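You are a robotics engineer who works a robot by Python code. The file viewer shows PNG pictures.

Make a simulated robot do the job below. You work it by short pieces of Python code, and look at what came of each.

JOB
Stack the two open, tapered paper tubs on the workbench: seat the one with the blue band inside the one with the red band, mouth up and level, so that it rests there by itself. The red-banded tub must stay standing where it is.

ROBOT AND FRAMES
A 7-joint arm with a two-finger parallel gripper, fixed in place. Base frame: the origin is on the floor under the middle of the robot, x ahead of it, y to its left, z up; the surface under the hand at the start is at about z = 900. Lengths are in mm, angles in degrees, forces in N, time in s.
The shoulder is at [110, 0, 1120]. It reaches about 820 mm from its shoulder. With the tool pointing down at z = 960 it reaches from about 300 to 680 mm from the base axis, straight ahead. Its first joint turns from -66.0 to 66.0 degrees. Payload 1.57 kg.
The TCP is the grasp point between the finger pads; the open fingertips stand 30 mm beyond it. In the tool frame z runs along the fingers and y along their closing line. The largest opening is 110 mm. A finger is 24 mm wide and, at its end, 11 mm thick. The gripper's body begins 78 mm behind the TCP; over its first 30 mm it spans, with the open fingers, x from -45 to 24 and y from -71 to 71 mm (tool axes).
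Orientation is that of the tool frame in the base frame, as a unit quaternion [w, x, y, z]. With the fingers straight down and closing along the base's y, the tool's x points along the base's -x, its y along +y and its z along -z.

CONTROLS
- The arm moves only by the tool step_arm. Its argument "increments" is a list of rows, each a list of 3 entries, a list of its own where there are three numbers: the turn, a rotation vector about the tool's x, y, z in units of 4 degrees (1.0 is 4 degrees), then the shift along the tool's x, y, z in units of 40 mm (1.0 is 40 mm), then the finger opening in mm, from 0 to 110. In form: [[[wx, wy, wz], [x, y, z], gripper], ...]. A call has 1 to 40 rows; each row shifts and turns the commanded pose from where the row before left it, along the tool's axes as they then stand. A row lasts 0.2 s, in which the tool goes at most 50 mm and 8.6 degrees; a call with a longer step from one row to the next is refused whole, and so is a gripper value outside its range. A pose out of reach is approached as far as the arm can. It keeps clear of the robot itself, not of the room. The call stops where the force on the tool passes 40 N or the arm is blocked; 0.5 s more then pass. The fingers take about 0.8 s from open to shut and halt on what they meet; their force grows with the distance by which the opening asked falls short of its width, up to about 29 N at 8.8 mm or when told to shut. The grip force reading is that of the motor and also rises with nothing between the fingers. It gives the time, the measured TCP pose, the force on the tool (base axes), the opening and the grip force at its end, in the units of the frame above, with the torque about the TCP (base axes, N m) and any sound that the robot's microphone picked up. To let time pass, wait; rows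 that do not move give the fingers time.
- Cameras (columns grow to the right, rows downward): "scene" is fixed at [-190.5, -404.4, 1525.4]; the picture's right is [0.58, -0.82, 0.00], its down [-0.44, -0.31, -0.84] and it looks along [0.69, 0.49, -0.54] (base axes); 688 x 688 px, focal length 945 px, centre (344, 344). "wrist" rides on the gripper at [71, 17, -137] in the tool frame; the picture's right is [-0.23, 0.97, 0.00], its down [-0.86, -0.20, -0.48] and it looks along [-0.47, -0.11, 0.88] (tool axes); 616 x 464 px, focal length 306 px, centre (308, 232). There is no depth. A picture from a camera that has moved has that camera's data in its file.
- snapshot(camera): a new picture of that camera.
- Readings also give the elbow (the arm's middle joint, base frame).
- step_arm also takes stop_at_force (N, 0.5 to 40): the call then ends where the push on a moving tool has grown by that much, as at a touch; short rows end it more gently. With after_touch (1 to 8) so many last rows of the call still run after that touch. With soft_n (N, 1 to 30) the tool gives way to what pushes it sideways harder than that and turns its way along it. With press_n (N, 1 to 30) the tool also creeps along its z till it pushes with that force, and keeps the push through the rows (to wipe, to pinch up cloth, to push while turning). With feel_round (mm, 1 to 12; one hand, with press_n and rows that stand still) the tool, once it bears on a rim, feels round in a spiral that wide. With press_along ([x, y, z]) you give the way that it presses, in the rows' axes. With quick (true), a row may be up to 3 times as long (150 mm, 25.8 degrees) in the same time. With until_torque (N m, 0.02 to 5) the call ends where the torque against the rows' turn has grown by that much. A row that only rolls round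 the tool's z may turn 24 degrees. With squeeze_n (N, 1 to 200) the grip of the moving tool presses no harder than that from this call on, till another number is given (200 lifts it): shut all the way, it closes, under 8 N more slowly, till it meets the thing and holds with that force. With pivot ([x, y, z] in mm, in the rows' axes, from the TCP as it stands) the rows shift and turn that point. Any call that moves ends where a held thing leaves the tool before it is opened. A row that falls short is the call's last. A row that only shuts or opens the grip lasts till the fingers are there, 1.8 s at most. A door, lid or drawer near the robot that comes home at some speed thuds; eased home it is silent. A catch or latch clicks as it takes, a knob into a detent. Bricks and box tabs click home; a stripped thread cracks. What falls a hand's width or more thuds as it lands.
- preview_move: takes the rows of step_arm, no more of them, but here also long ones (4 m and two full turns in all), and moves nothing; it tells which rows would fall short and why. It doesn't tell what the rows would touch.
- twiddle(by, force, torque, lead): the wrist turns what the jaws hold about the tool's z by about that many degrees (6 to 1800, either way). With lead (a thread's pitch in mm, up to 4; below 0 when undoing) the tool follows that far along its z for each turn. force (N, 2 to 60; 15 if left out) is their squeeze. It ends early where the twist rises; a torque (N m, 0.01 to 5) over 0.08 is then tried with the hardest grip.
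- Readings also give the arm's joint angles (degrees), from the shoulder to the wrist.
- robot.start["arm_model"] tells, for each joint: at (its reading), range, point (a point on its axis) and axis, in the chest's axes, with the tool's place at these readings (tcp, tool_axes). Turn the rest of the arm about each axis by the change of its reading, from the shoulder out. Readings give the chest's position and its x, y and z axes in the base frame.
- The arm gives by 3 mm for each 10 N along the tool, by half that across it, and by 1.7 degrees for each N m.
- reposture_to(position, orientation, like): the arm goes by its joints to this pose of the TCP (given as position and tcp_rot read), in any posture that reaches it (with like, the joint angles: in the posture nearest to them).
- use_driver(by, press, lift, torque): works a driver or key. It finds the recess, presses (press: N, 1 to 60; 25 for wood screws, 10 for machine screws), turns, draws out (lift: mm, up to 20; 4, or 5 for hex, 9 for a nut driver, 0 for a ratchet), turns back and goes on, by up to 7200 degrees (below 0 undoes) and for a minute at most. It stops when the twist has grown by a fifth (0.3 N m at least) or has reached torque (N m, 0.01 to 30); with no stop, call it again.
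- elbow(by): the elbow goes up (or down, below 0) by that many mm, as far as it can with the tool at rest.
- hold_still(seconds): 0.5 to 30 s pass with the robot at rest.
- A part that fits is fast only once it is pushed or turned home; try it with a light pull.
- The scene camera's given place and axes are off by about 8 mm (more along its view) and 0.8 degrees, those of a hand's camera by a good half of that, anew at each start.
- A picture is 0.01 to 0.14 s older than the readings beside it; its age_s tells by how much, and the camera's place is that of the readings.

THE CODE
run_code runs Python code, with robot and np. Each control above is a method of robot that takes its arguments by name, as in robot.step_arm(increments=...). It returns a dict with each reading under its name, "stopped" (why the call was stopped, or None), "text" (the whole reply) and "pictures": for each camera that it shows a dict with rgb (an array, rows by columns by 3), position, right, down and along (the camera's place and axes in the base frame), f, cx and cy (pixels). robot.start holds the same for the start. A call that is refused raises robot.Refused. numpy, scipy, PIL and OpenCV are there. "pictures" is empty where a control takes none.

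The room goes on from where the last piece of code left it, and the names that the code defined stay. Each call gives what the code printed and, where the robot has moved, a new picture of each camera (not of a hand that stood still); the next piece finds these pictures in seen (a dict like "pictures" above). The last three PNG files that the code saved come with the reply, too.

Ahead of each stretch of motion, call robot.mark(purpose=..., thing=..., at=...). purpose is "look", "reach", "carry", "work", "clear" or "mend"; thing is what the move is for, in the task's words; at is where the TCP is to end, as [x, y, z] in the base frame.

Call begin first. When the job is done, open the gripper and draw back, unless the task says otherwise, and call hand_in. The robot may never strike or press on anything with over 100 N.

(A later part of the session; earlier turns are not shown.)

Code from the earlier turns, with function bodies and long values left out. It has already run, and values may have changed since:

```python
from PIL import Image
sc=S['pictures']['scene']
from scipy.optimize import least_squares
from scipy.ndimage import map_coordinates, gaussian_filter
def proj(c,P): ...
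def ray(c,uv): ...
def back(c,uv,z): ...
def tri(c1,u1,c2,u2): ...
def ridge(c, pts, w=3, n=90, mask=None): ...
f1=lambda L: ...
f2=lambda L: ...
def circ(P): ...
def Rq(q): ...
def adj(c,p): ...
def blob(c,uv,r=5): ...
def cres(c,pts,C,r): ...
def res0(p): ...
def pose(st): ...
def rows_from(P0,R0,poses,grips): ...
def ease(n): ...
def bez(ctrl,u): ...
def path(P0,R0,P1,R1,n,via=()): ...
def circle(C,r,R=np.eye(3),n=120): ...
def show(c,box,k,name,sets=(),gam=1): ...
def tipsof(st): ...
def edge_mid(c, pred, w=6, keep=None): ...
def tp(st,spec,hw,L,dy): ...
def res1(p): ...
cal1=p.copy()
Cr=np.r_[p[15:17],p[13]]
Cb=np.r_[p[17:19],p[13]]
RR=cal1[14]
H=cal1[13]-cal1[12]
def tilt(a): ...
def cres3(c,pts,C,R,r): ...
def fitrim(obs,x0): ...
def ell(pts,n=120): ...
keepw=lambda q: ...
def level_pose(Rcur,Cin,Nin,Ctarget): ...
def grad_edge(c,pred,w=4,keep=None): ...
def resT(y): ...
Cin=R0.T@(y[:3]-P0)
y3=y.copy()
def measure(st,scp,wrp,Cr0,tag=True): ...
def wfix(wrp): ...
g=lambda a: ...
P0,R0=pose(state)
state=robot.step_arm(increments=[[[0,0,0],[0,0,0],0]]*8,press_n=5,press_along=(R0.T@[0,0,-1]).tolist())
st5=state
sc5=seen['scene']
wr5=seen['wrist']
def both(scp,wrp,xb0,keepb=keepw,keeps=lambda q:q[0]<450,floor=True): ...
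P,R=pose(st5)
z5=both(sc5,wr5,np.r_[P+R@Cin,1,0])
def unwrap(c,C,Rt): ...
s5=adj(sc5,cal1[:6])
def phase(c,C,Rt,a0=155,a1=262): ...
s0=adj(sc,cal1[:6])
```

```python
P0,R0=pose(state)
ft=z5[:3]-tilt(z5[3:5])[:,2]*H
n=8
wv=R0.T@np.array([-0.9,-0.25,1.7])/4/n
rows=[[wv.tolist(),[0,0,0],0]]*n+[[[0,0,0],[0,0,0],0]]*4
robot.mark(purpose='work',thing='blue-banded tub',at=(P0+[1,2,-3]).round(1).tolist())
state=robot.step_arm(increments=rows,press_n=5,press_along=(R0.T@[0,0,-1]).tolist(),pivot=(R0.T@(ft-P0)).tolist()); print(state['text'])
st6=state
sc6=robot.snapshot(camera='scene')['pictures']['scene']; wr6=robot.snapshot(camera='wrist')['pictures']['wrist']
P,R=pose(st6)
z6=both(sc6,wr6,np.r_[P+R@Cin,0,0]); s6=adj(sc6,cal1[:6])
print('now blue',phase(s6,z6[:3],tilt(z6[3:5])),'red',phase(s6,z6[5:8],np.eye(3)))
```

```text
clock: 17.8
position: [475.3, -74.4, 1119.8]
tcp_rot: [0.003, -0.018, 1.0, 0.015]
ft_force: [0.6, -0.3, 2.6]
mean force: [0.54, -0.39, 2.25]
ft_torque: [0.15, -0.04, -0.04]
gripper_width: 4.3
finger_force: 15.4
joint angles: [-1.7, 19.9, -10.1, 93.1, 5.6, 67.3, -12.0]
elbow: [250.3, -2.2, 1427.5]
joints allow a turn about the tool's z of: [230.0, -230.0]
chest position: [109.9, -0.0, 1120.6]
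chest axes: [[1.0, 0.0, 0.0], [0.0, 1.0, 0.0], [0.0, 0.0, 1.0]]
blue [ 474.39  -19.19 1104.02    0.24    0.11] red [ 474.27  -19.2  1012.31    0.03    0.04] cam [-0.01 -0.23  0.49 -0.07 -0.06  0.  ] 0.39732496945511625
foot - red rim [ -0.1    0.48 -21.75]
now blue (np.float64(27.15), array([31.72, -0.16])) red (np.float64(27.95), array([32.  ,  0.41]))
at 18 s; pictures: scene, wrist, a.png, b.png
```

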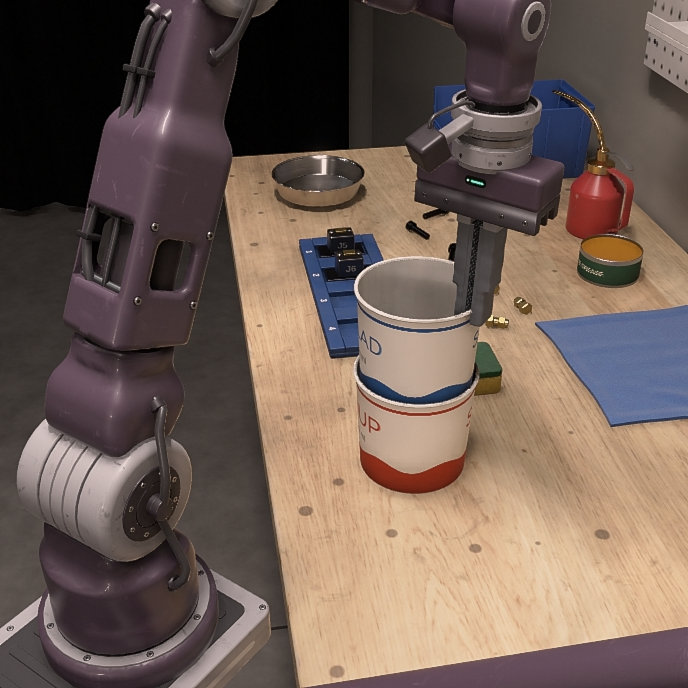

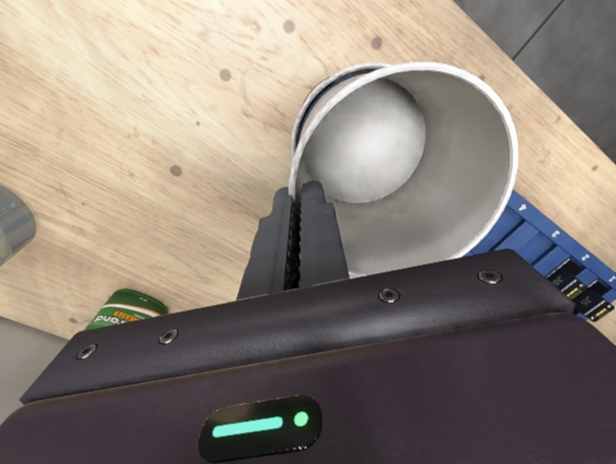

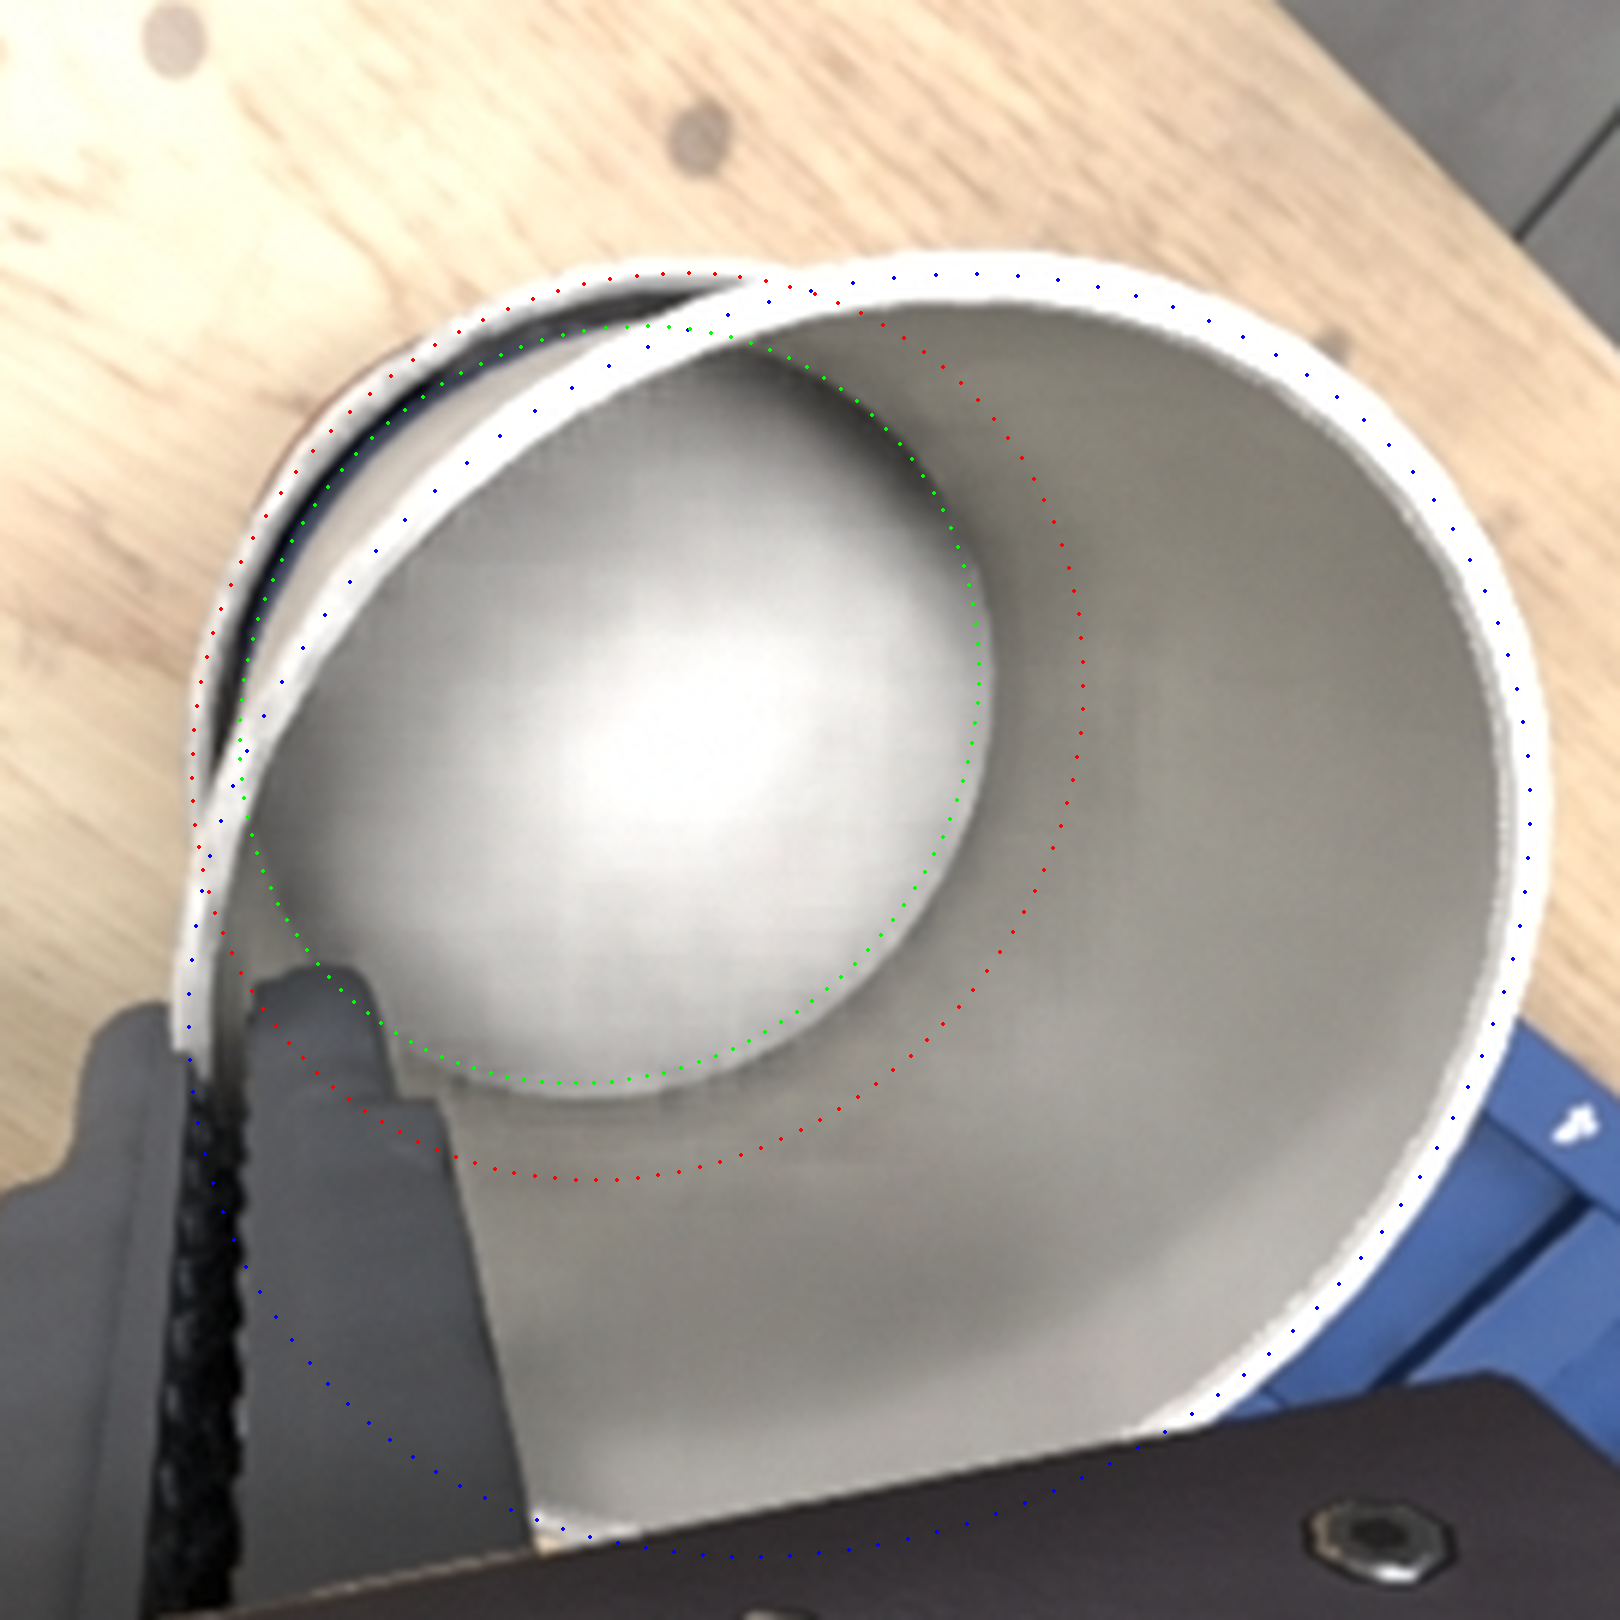

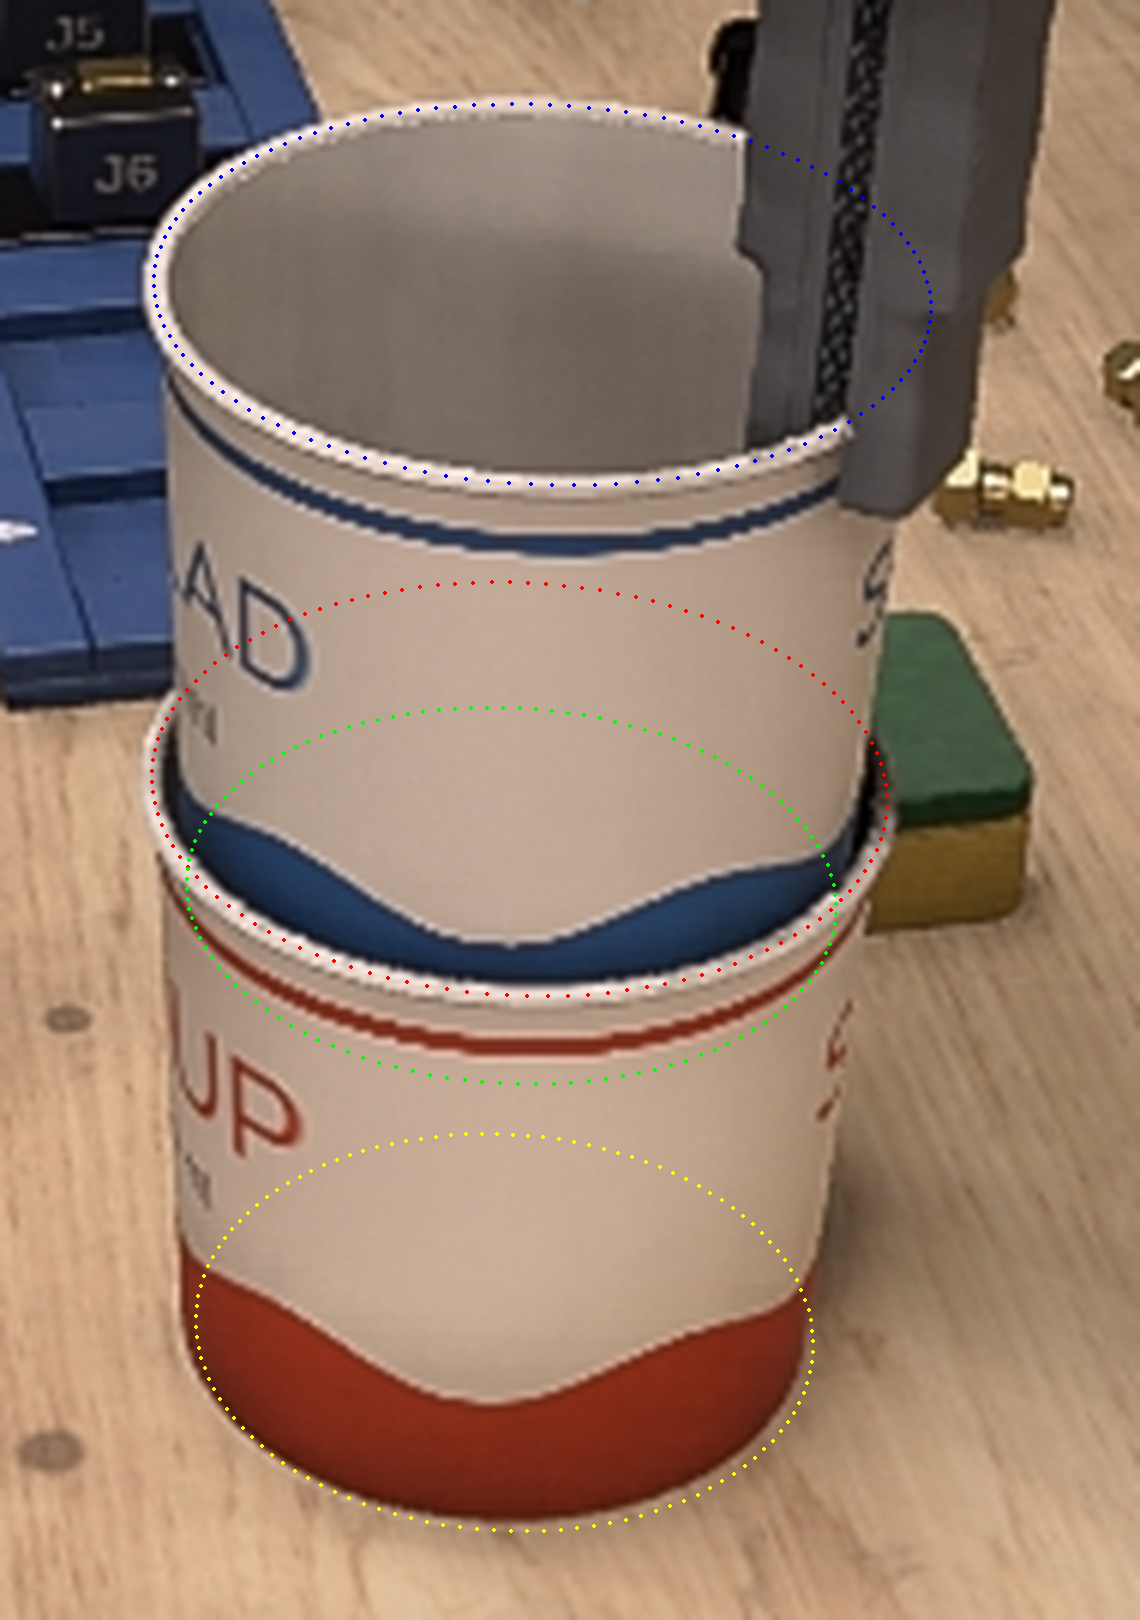

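```python
P0,R0=pose(state)
robot.mark(purpose='work',thing='blue-banded tub',at=(P0+[0,0,-2]).round(1).tolist())
state=robot.step_arm(increments=[[[0,0,0],[0,0,0],0]]*10,press_n=5,press_along=(R0.T@[0,0,-1]).tolist()); print(state['text'])
st7=state
sc7=robot.snapshot(camera='scene')['pictures']['scene']; wr7=robot.snapshot(camera='wrist')['pictures']['wrist']
P,R=pose(st7)
z7=both(sc7,wr7,np.r_[P+R@Cin,0,0]); s7=adj(sc7,cal1[:6])
print('now blue',phase(s7,z7[:3],tilt(z7[3:5])),'red',phase(s7,z7[5:8],np.eye(3)))
```

```text
clock: 19.9
position: [474.5, -76.1, 1116.2]
tcp_rot: [0.002, -0.018, 1.0, 0.015]
ft_force: [0.5, 0.5, 1.8]
mean force: [0.45, -0.49, 2.55]
ft_torque: [0.12, -0.01, 0.0]
gripper_width: 4.3
finger_force: 15.4
joint angles: [-1.7, 20.1, -10.1, 93.7, 5.7, 66.5, -12.0]
elbow: [249.2, -2.1, 1426.8]
joints allow a turn about the tool's z of: [230.0, -230.0]
chest position: [109.9, -0.0, 1120.6]
chest axes: [[1.0, 0.0, 0.0], [0.0, 1.0, 0.0], [0.0, 0.0, 1.0]]
blue [ 474.36  -19.28 1100.25    0.28    0.26] red [ 474.23  -19.   1012.28    0.06    0.04] cam [ 0.38 -0.34  1.13 -0.13  0.05  0.03] 0.4758813681780478
foot - red rim [ -0.38   0.27 -25.48]
now blue (np.float64(27.36), array([32.08,  0.02])) red (np.float64(27.99), array([31.95,  0.37]))
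at 20 s; pictures: scene, wrist, a.png, b.png
```

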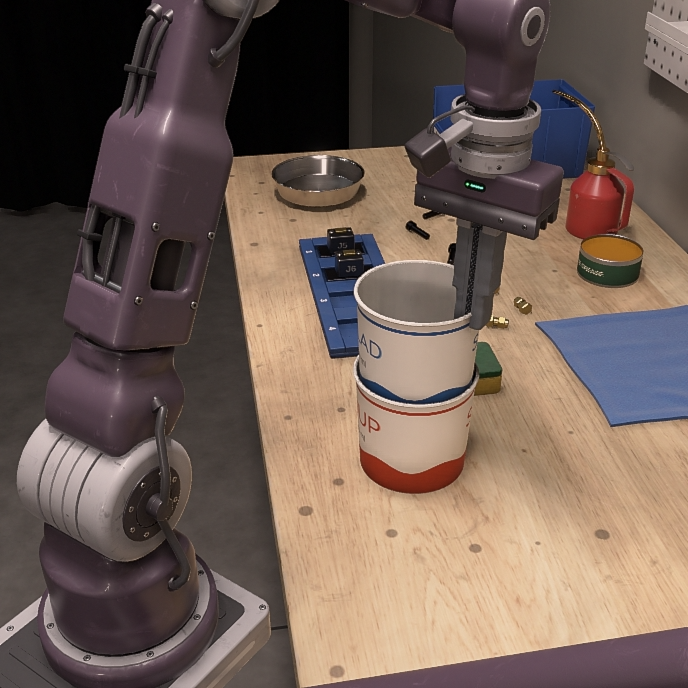

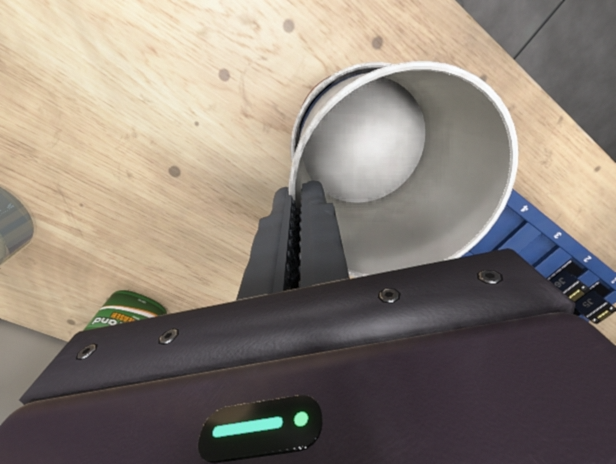

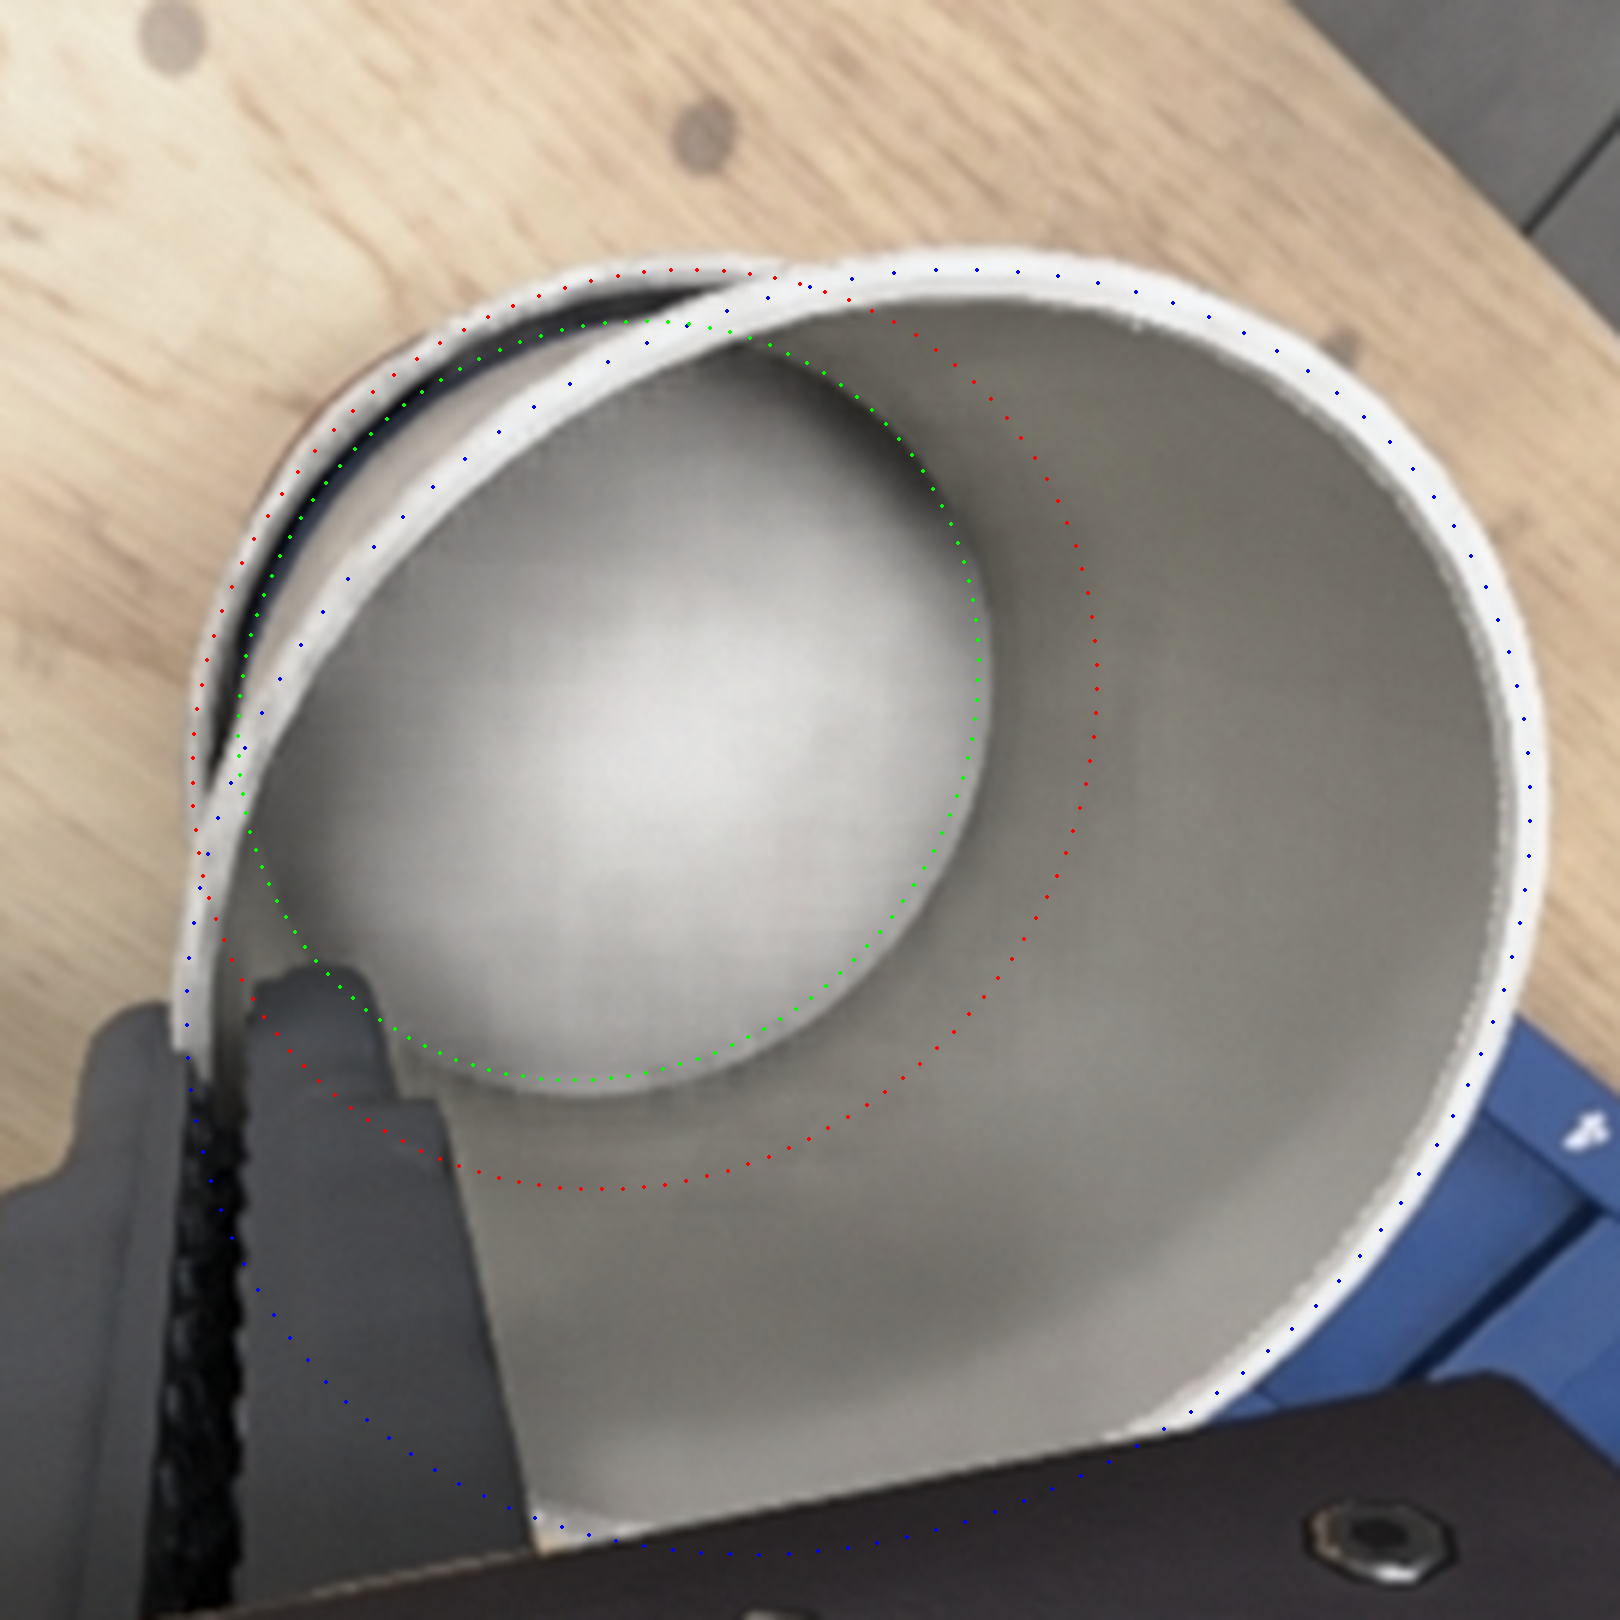

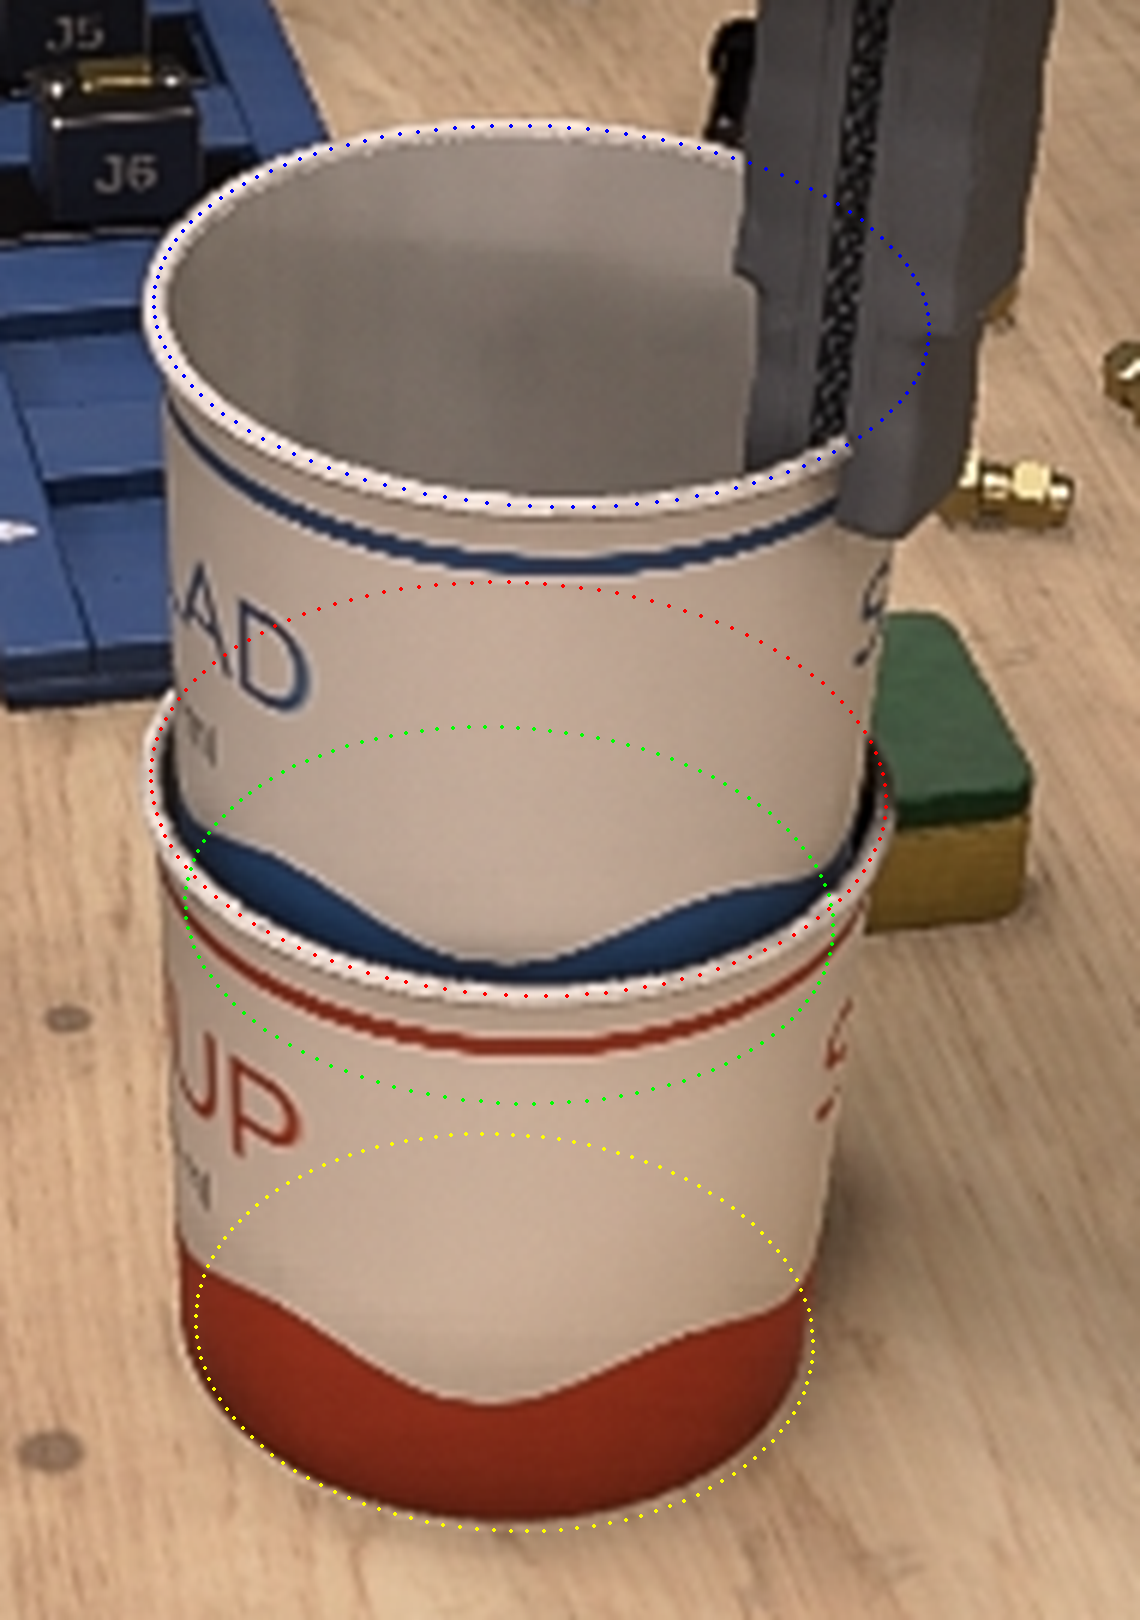

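```python
def check():
    scp=robot.snapshot(camera='scene')['pictures']['scene']; wrp=robot.snapshot(camera='wrist')['pictures']['wrist']
    P,R=pose(state)
    return both(scp,wrp,np.r_[P+R@Cin,0,0])
P0,R0=pose(state)
robot.mark(purpose='work',thing='blue-banded tub',at=(P0+[0,0,-15]).round(1).tolist())
state=robot.step_arm(increments=[[[0,0,0],[0,0,0],0]]*25,press_n=6,press_along=(R0.T@[0,0,-1]).tolist()); print(state['text'])
z8=check()
```

```text
clock: 25.1
position: [475.3, -74.5, 1108.2]
tcp_rot: [0.003, -0.017, 1.0, 0.016]
ft_force: [0.0, -0.7, 4.3]
mean force: [0.46, -0.86, 3.99]
ft_torque: [0.16, -0.02, 0.0]
gripper_width: 4.3
finger_force: 14.9
joint angles: [-1.6, 20.5, -10.1, 94.9, 5.9, 64.9, -12.4]
elbow: [254.3, -1.7, 1425.2]
joints allow a turn about the tool's z of: [230.0, -230.0]
chest position: [109.9, -0.0, 1120.6]
chest axes: [[1.0, 0.0, 0.0], [0.0, 1.0, 0.0], [0.0, 0.0, 1.0]]
blue [ 474.21  -19.47 1093.19    0.77    0.16] red [ 473.84  -18.54 1012.31   -0.03    0.  ] cam [-0.14 -0.35  0.66  0.06  0.02 -0.03] 0.4041607355901222
foot - red rim [  0.06   0.59 -32.56]
at 25 s; pictures: scene, wrist, a.png, b.png
```

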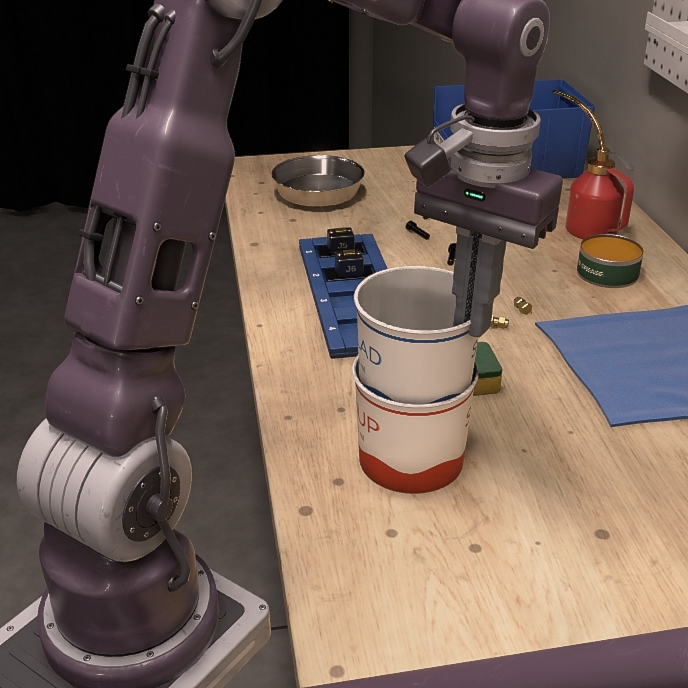

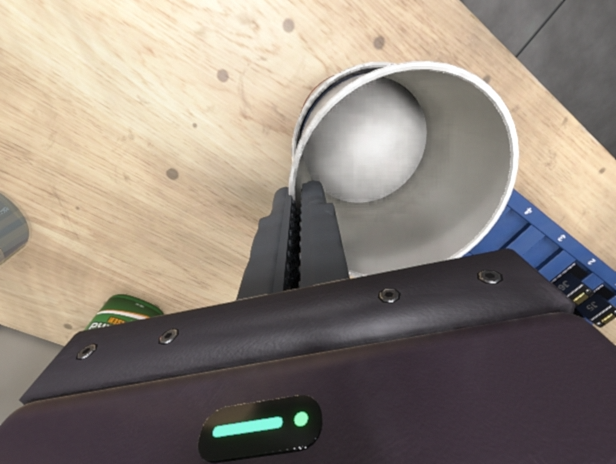

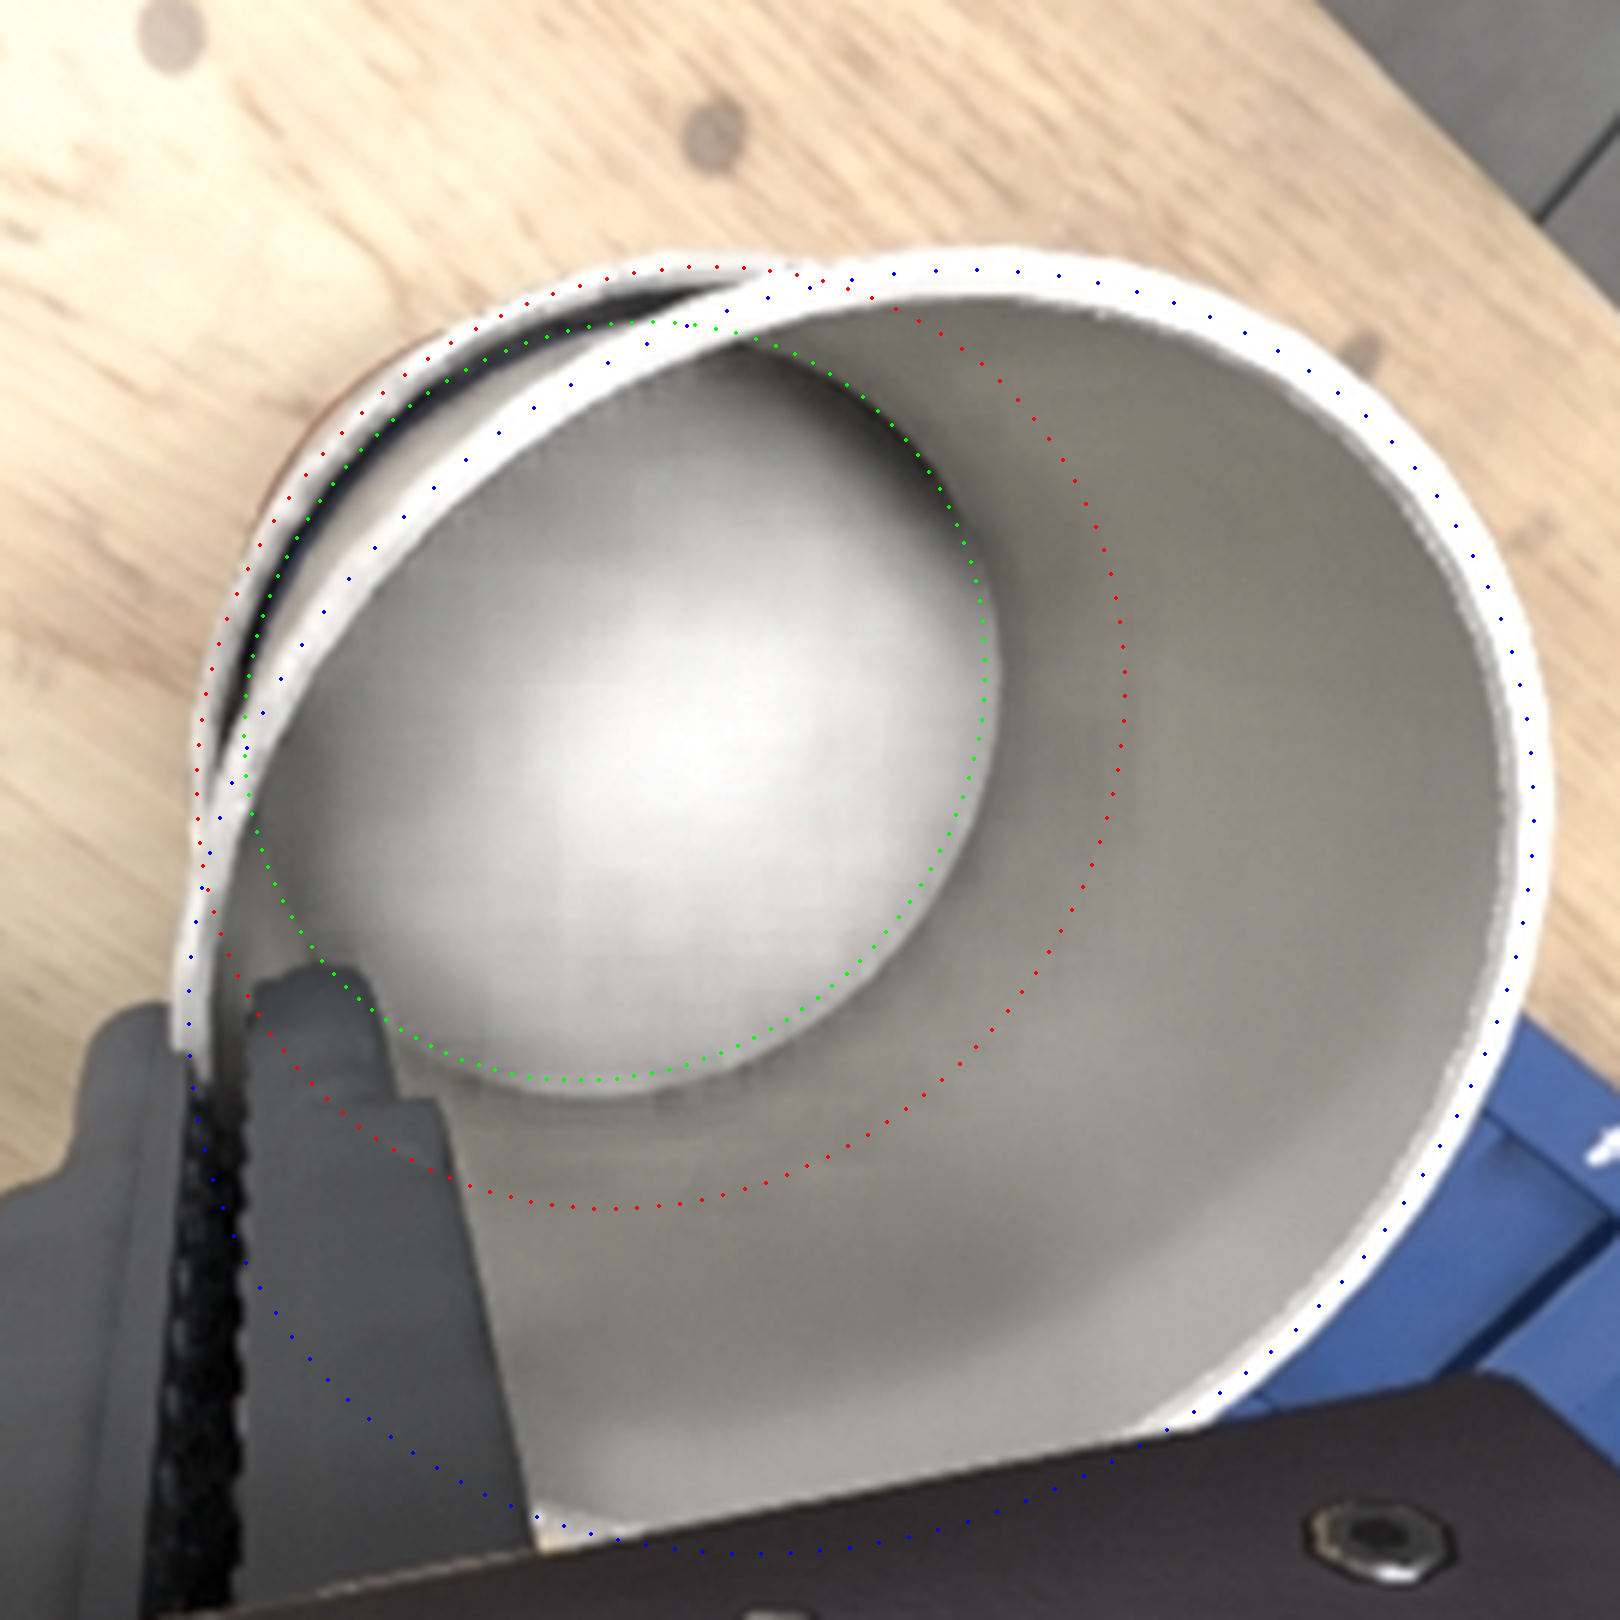

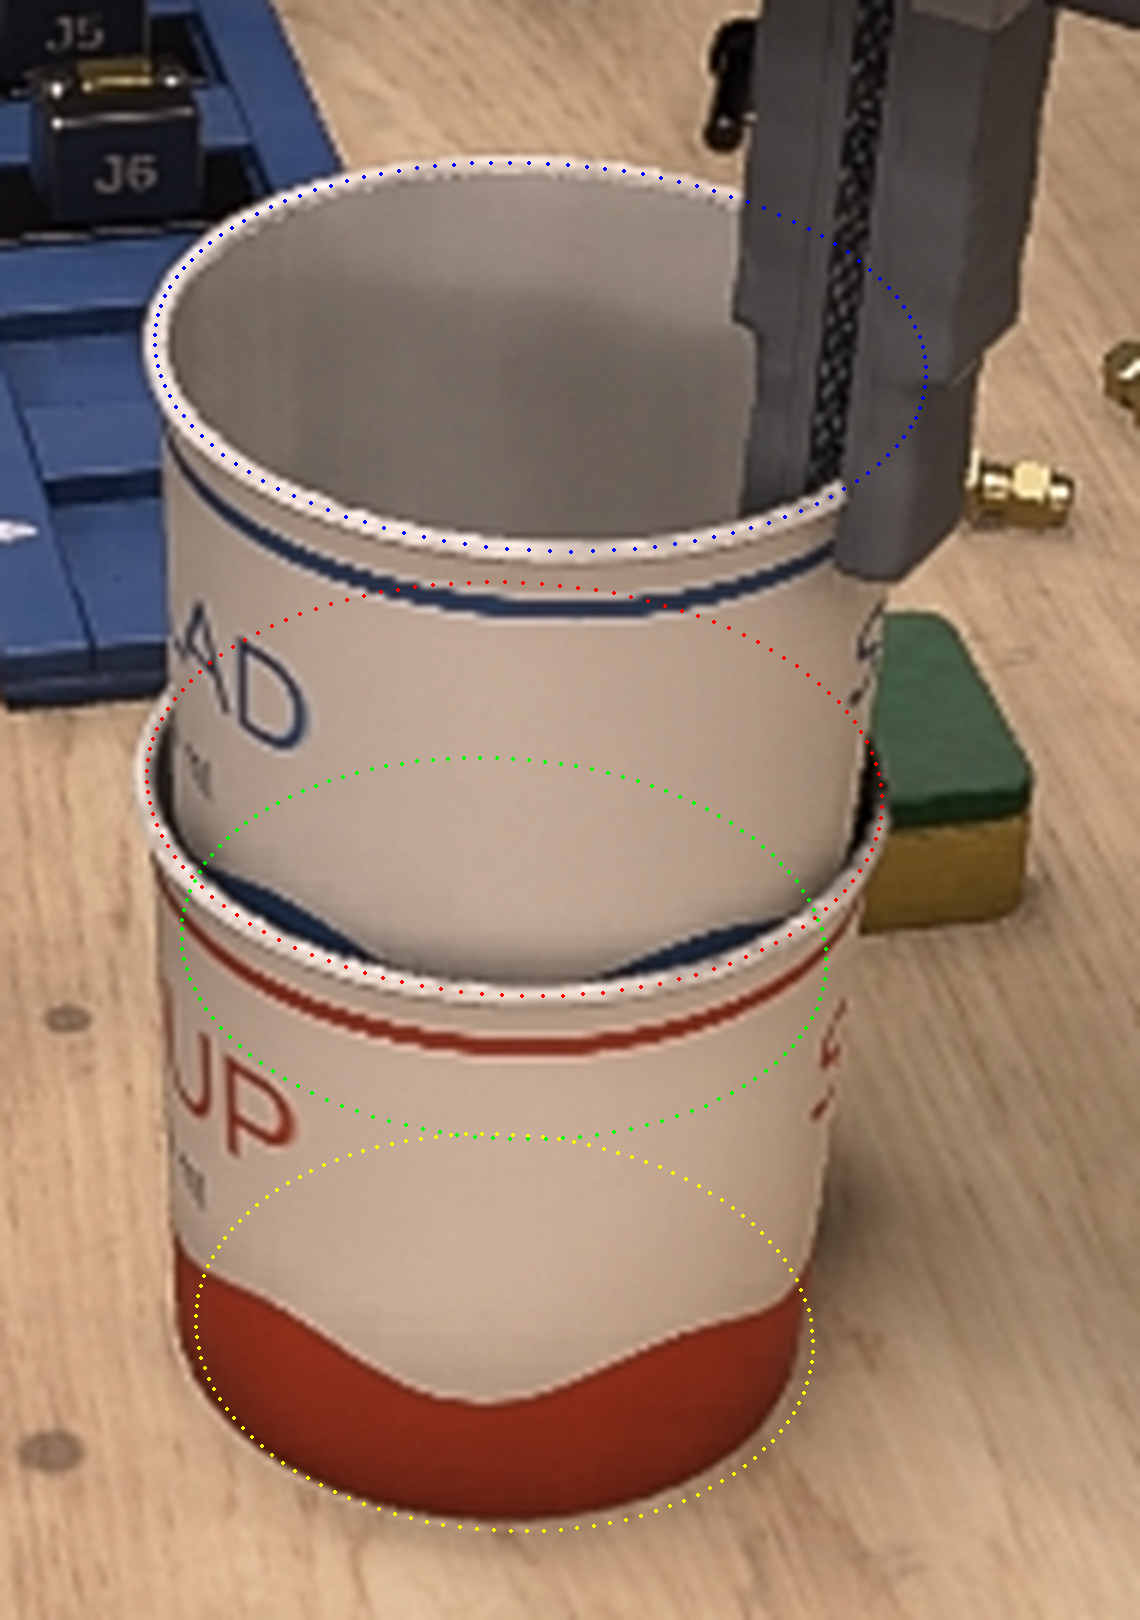

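```python
P0,R0=pose(state)
robot.mark(purpose='work',thing='blue-banded tub',at=(P0+[0,0,-8]).round(1).tolist())
state=robot.step_arm(increments=[[[0,0,0],[0,0,0],0]]*20,press_n=9,squeeze_n=26,press_along=(R0.T@[0,0,-1]).tolist()); print(state['text'])
z9=check()
```

```text
clock: 29.6
position: [474.7, -75.6, 1102.3]
tcp_rot: [0.006, -0.018, 1.0, 0.02]
ft_force: [0.0, -0.5, 6.3]
mean force: [0.12, -1.21, 6.79]
ft_torque: [0.27, -0.07, -0.03]
gripper_width: 3.6
finger_force: 28.9
joint angles: [-1.1, 20.8, -9.9, 96.0, 6.6, 63.4, -13.2]
elbow: [255.5, -2.8, 1423.2]
joints allow a turn about the tool's z of: [240.0, -230.0]
chest position: [109.8, -0.0, 1120.6]
chest axes: [[1.0, 0.0, 0.0001], [0.0, 1.0, 0.0], [-0.0001, 0.0, 1.0]]
blue [ 474.21  -19.87 1087.12    1.16    0.3 ] red [ 473.78  -18.25 1012.2     0.03    0.  ] cam [-0.64  0.6   0.97 -0.04  0.02  0.06] 0.5090624121048754
foot - red rim [ -0.17   0.68 -38.51]
at 30 s; pictures: scene, wrist, a.png, b.png
```

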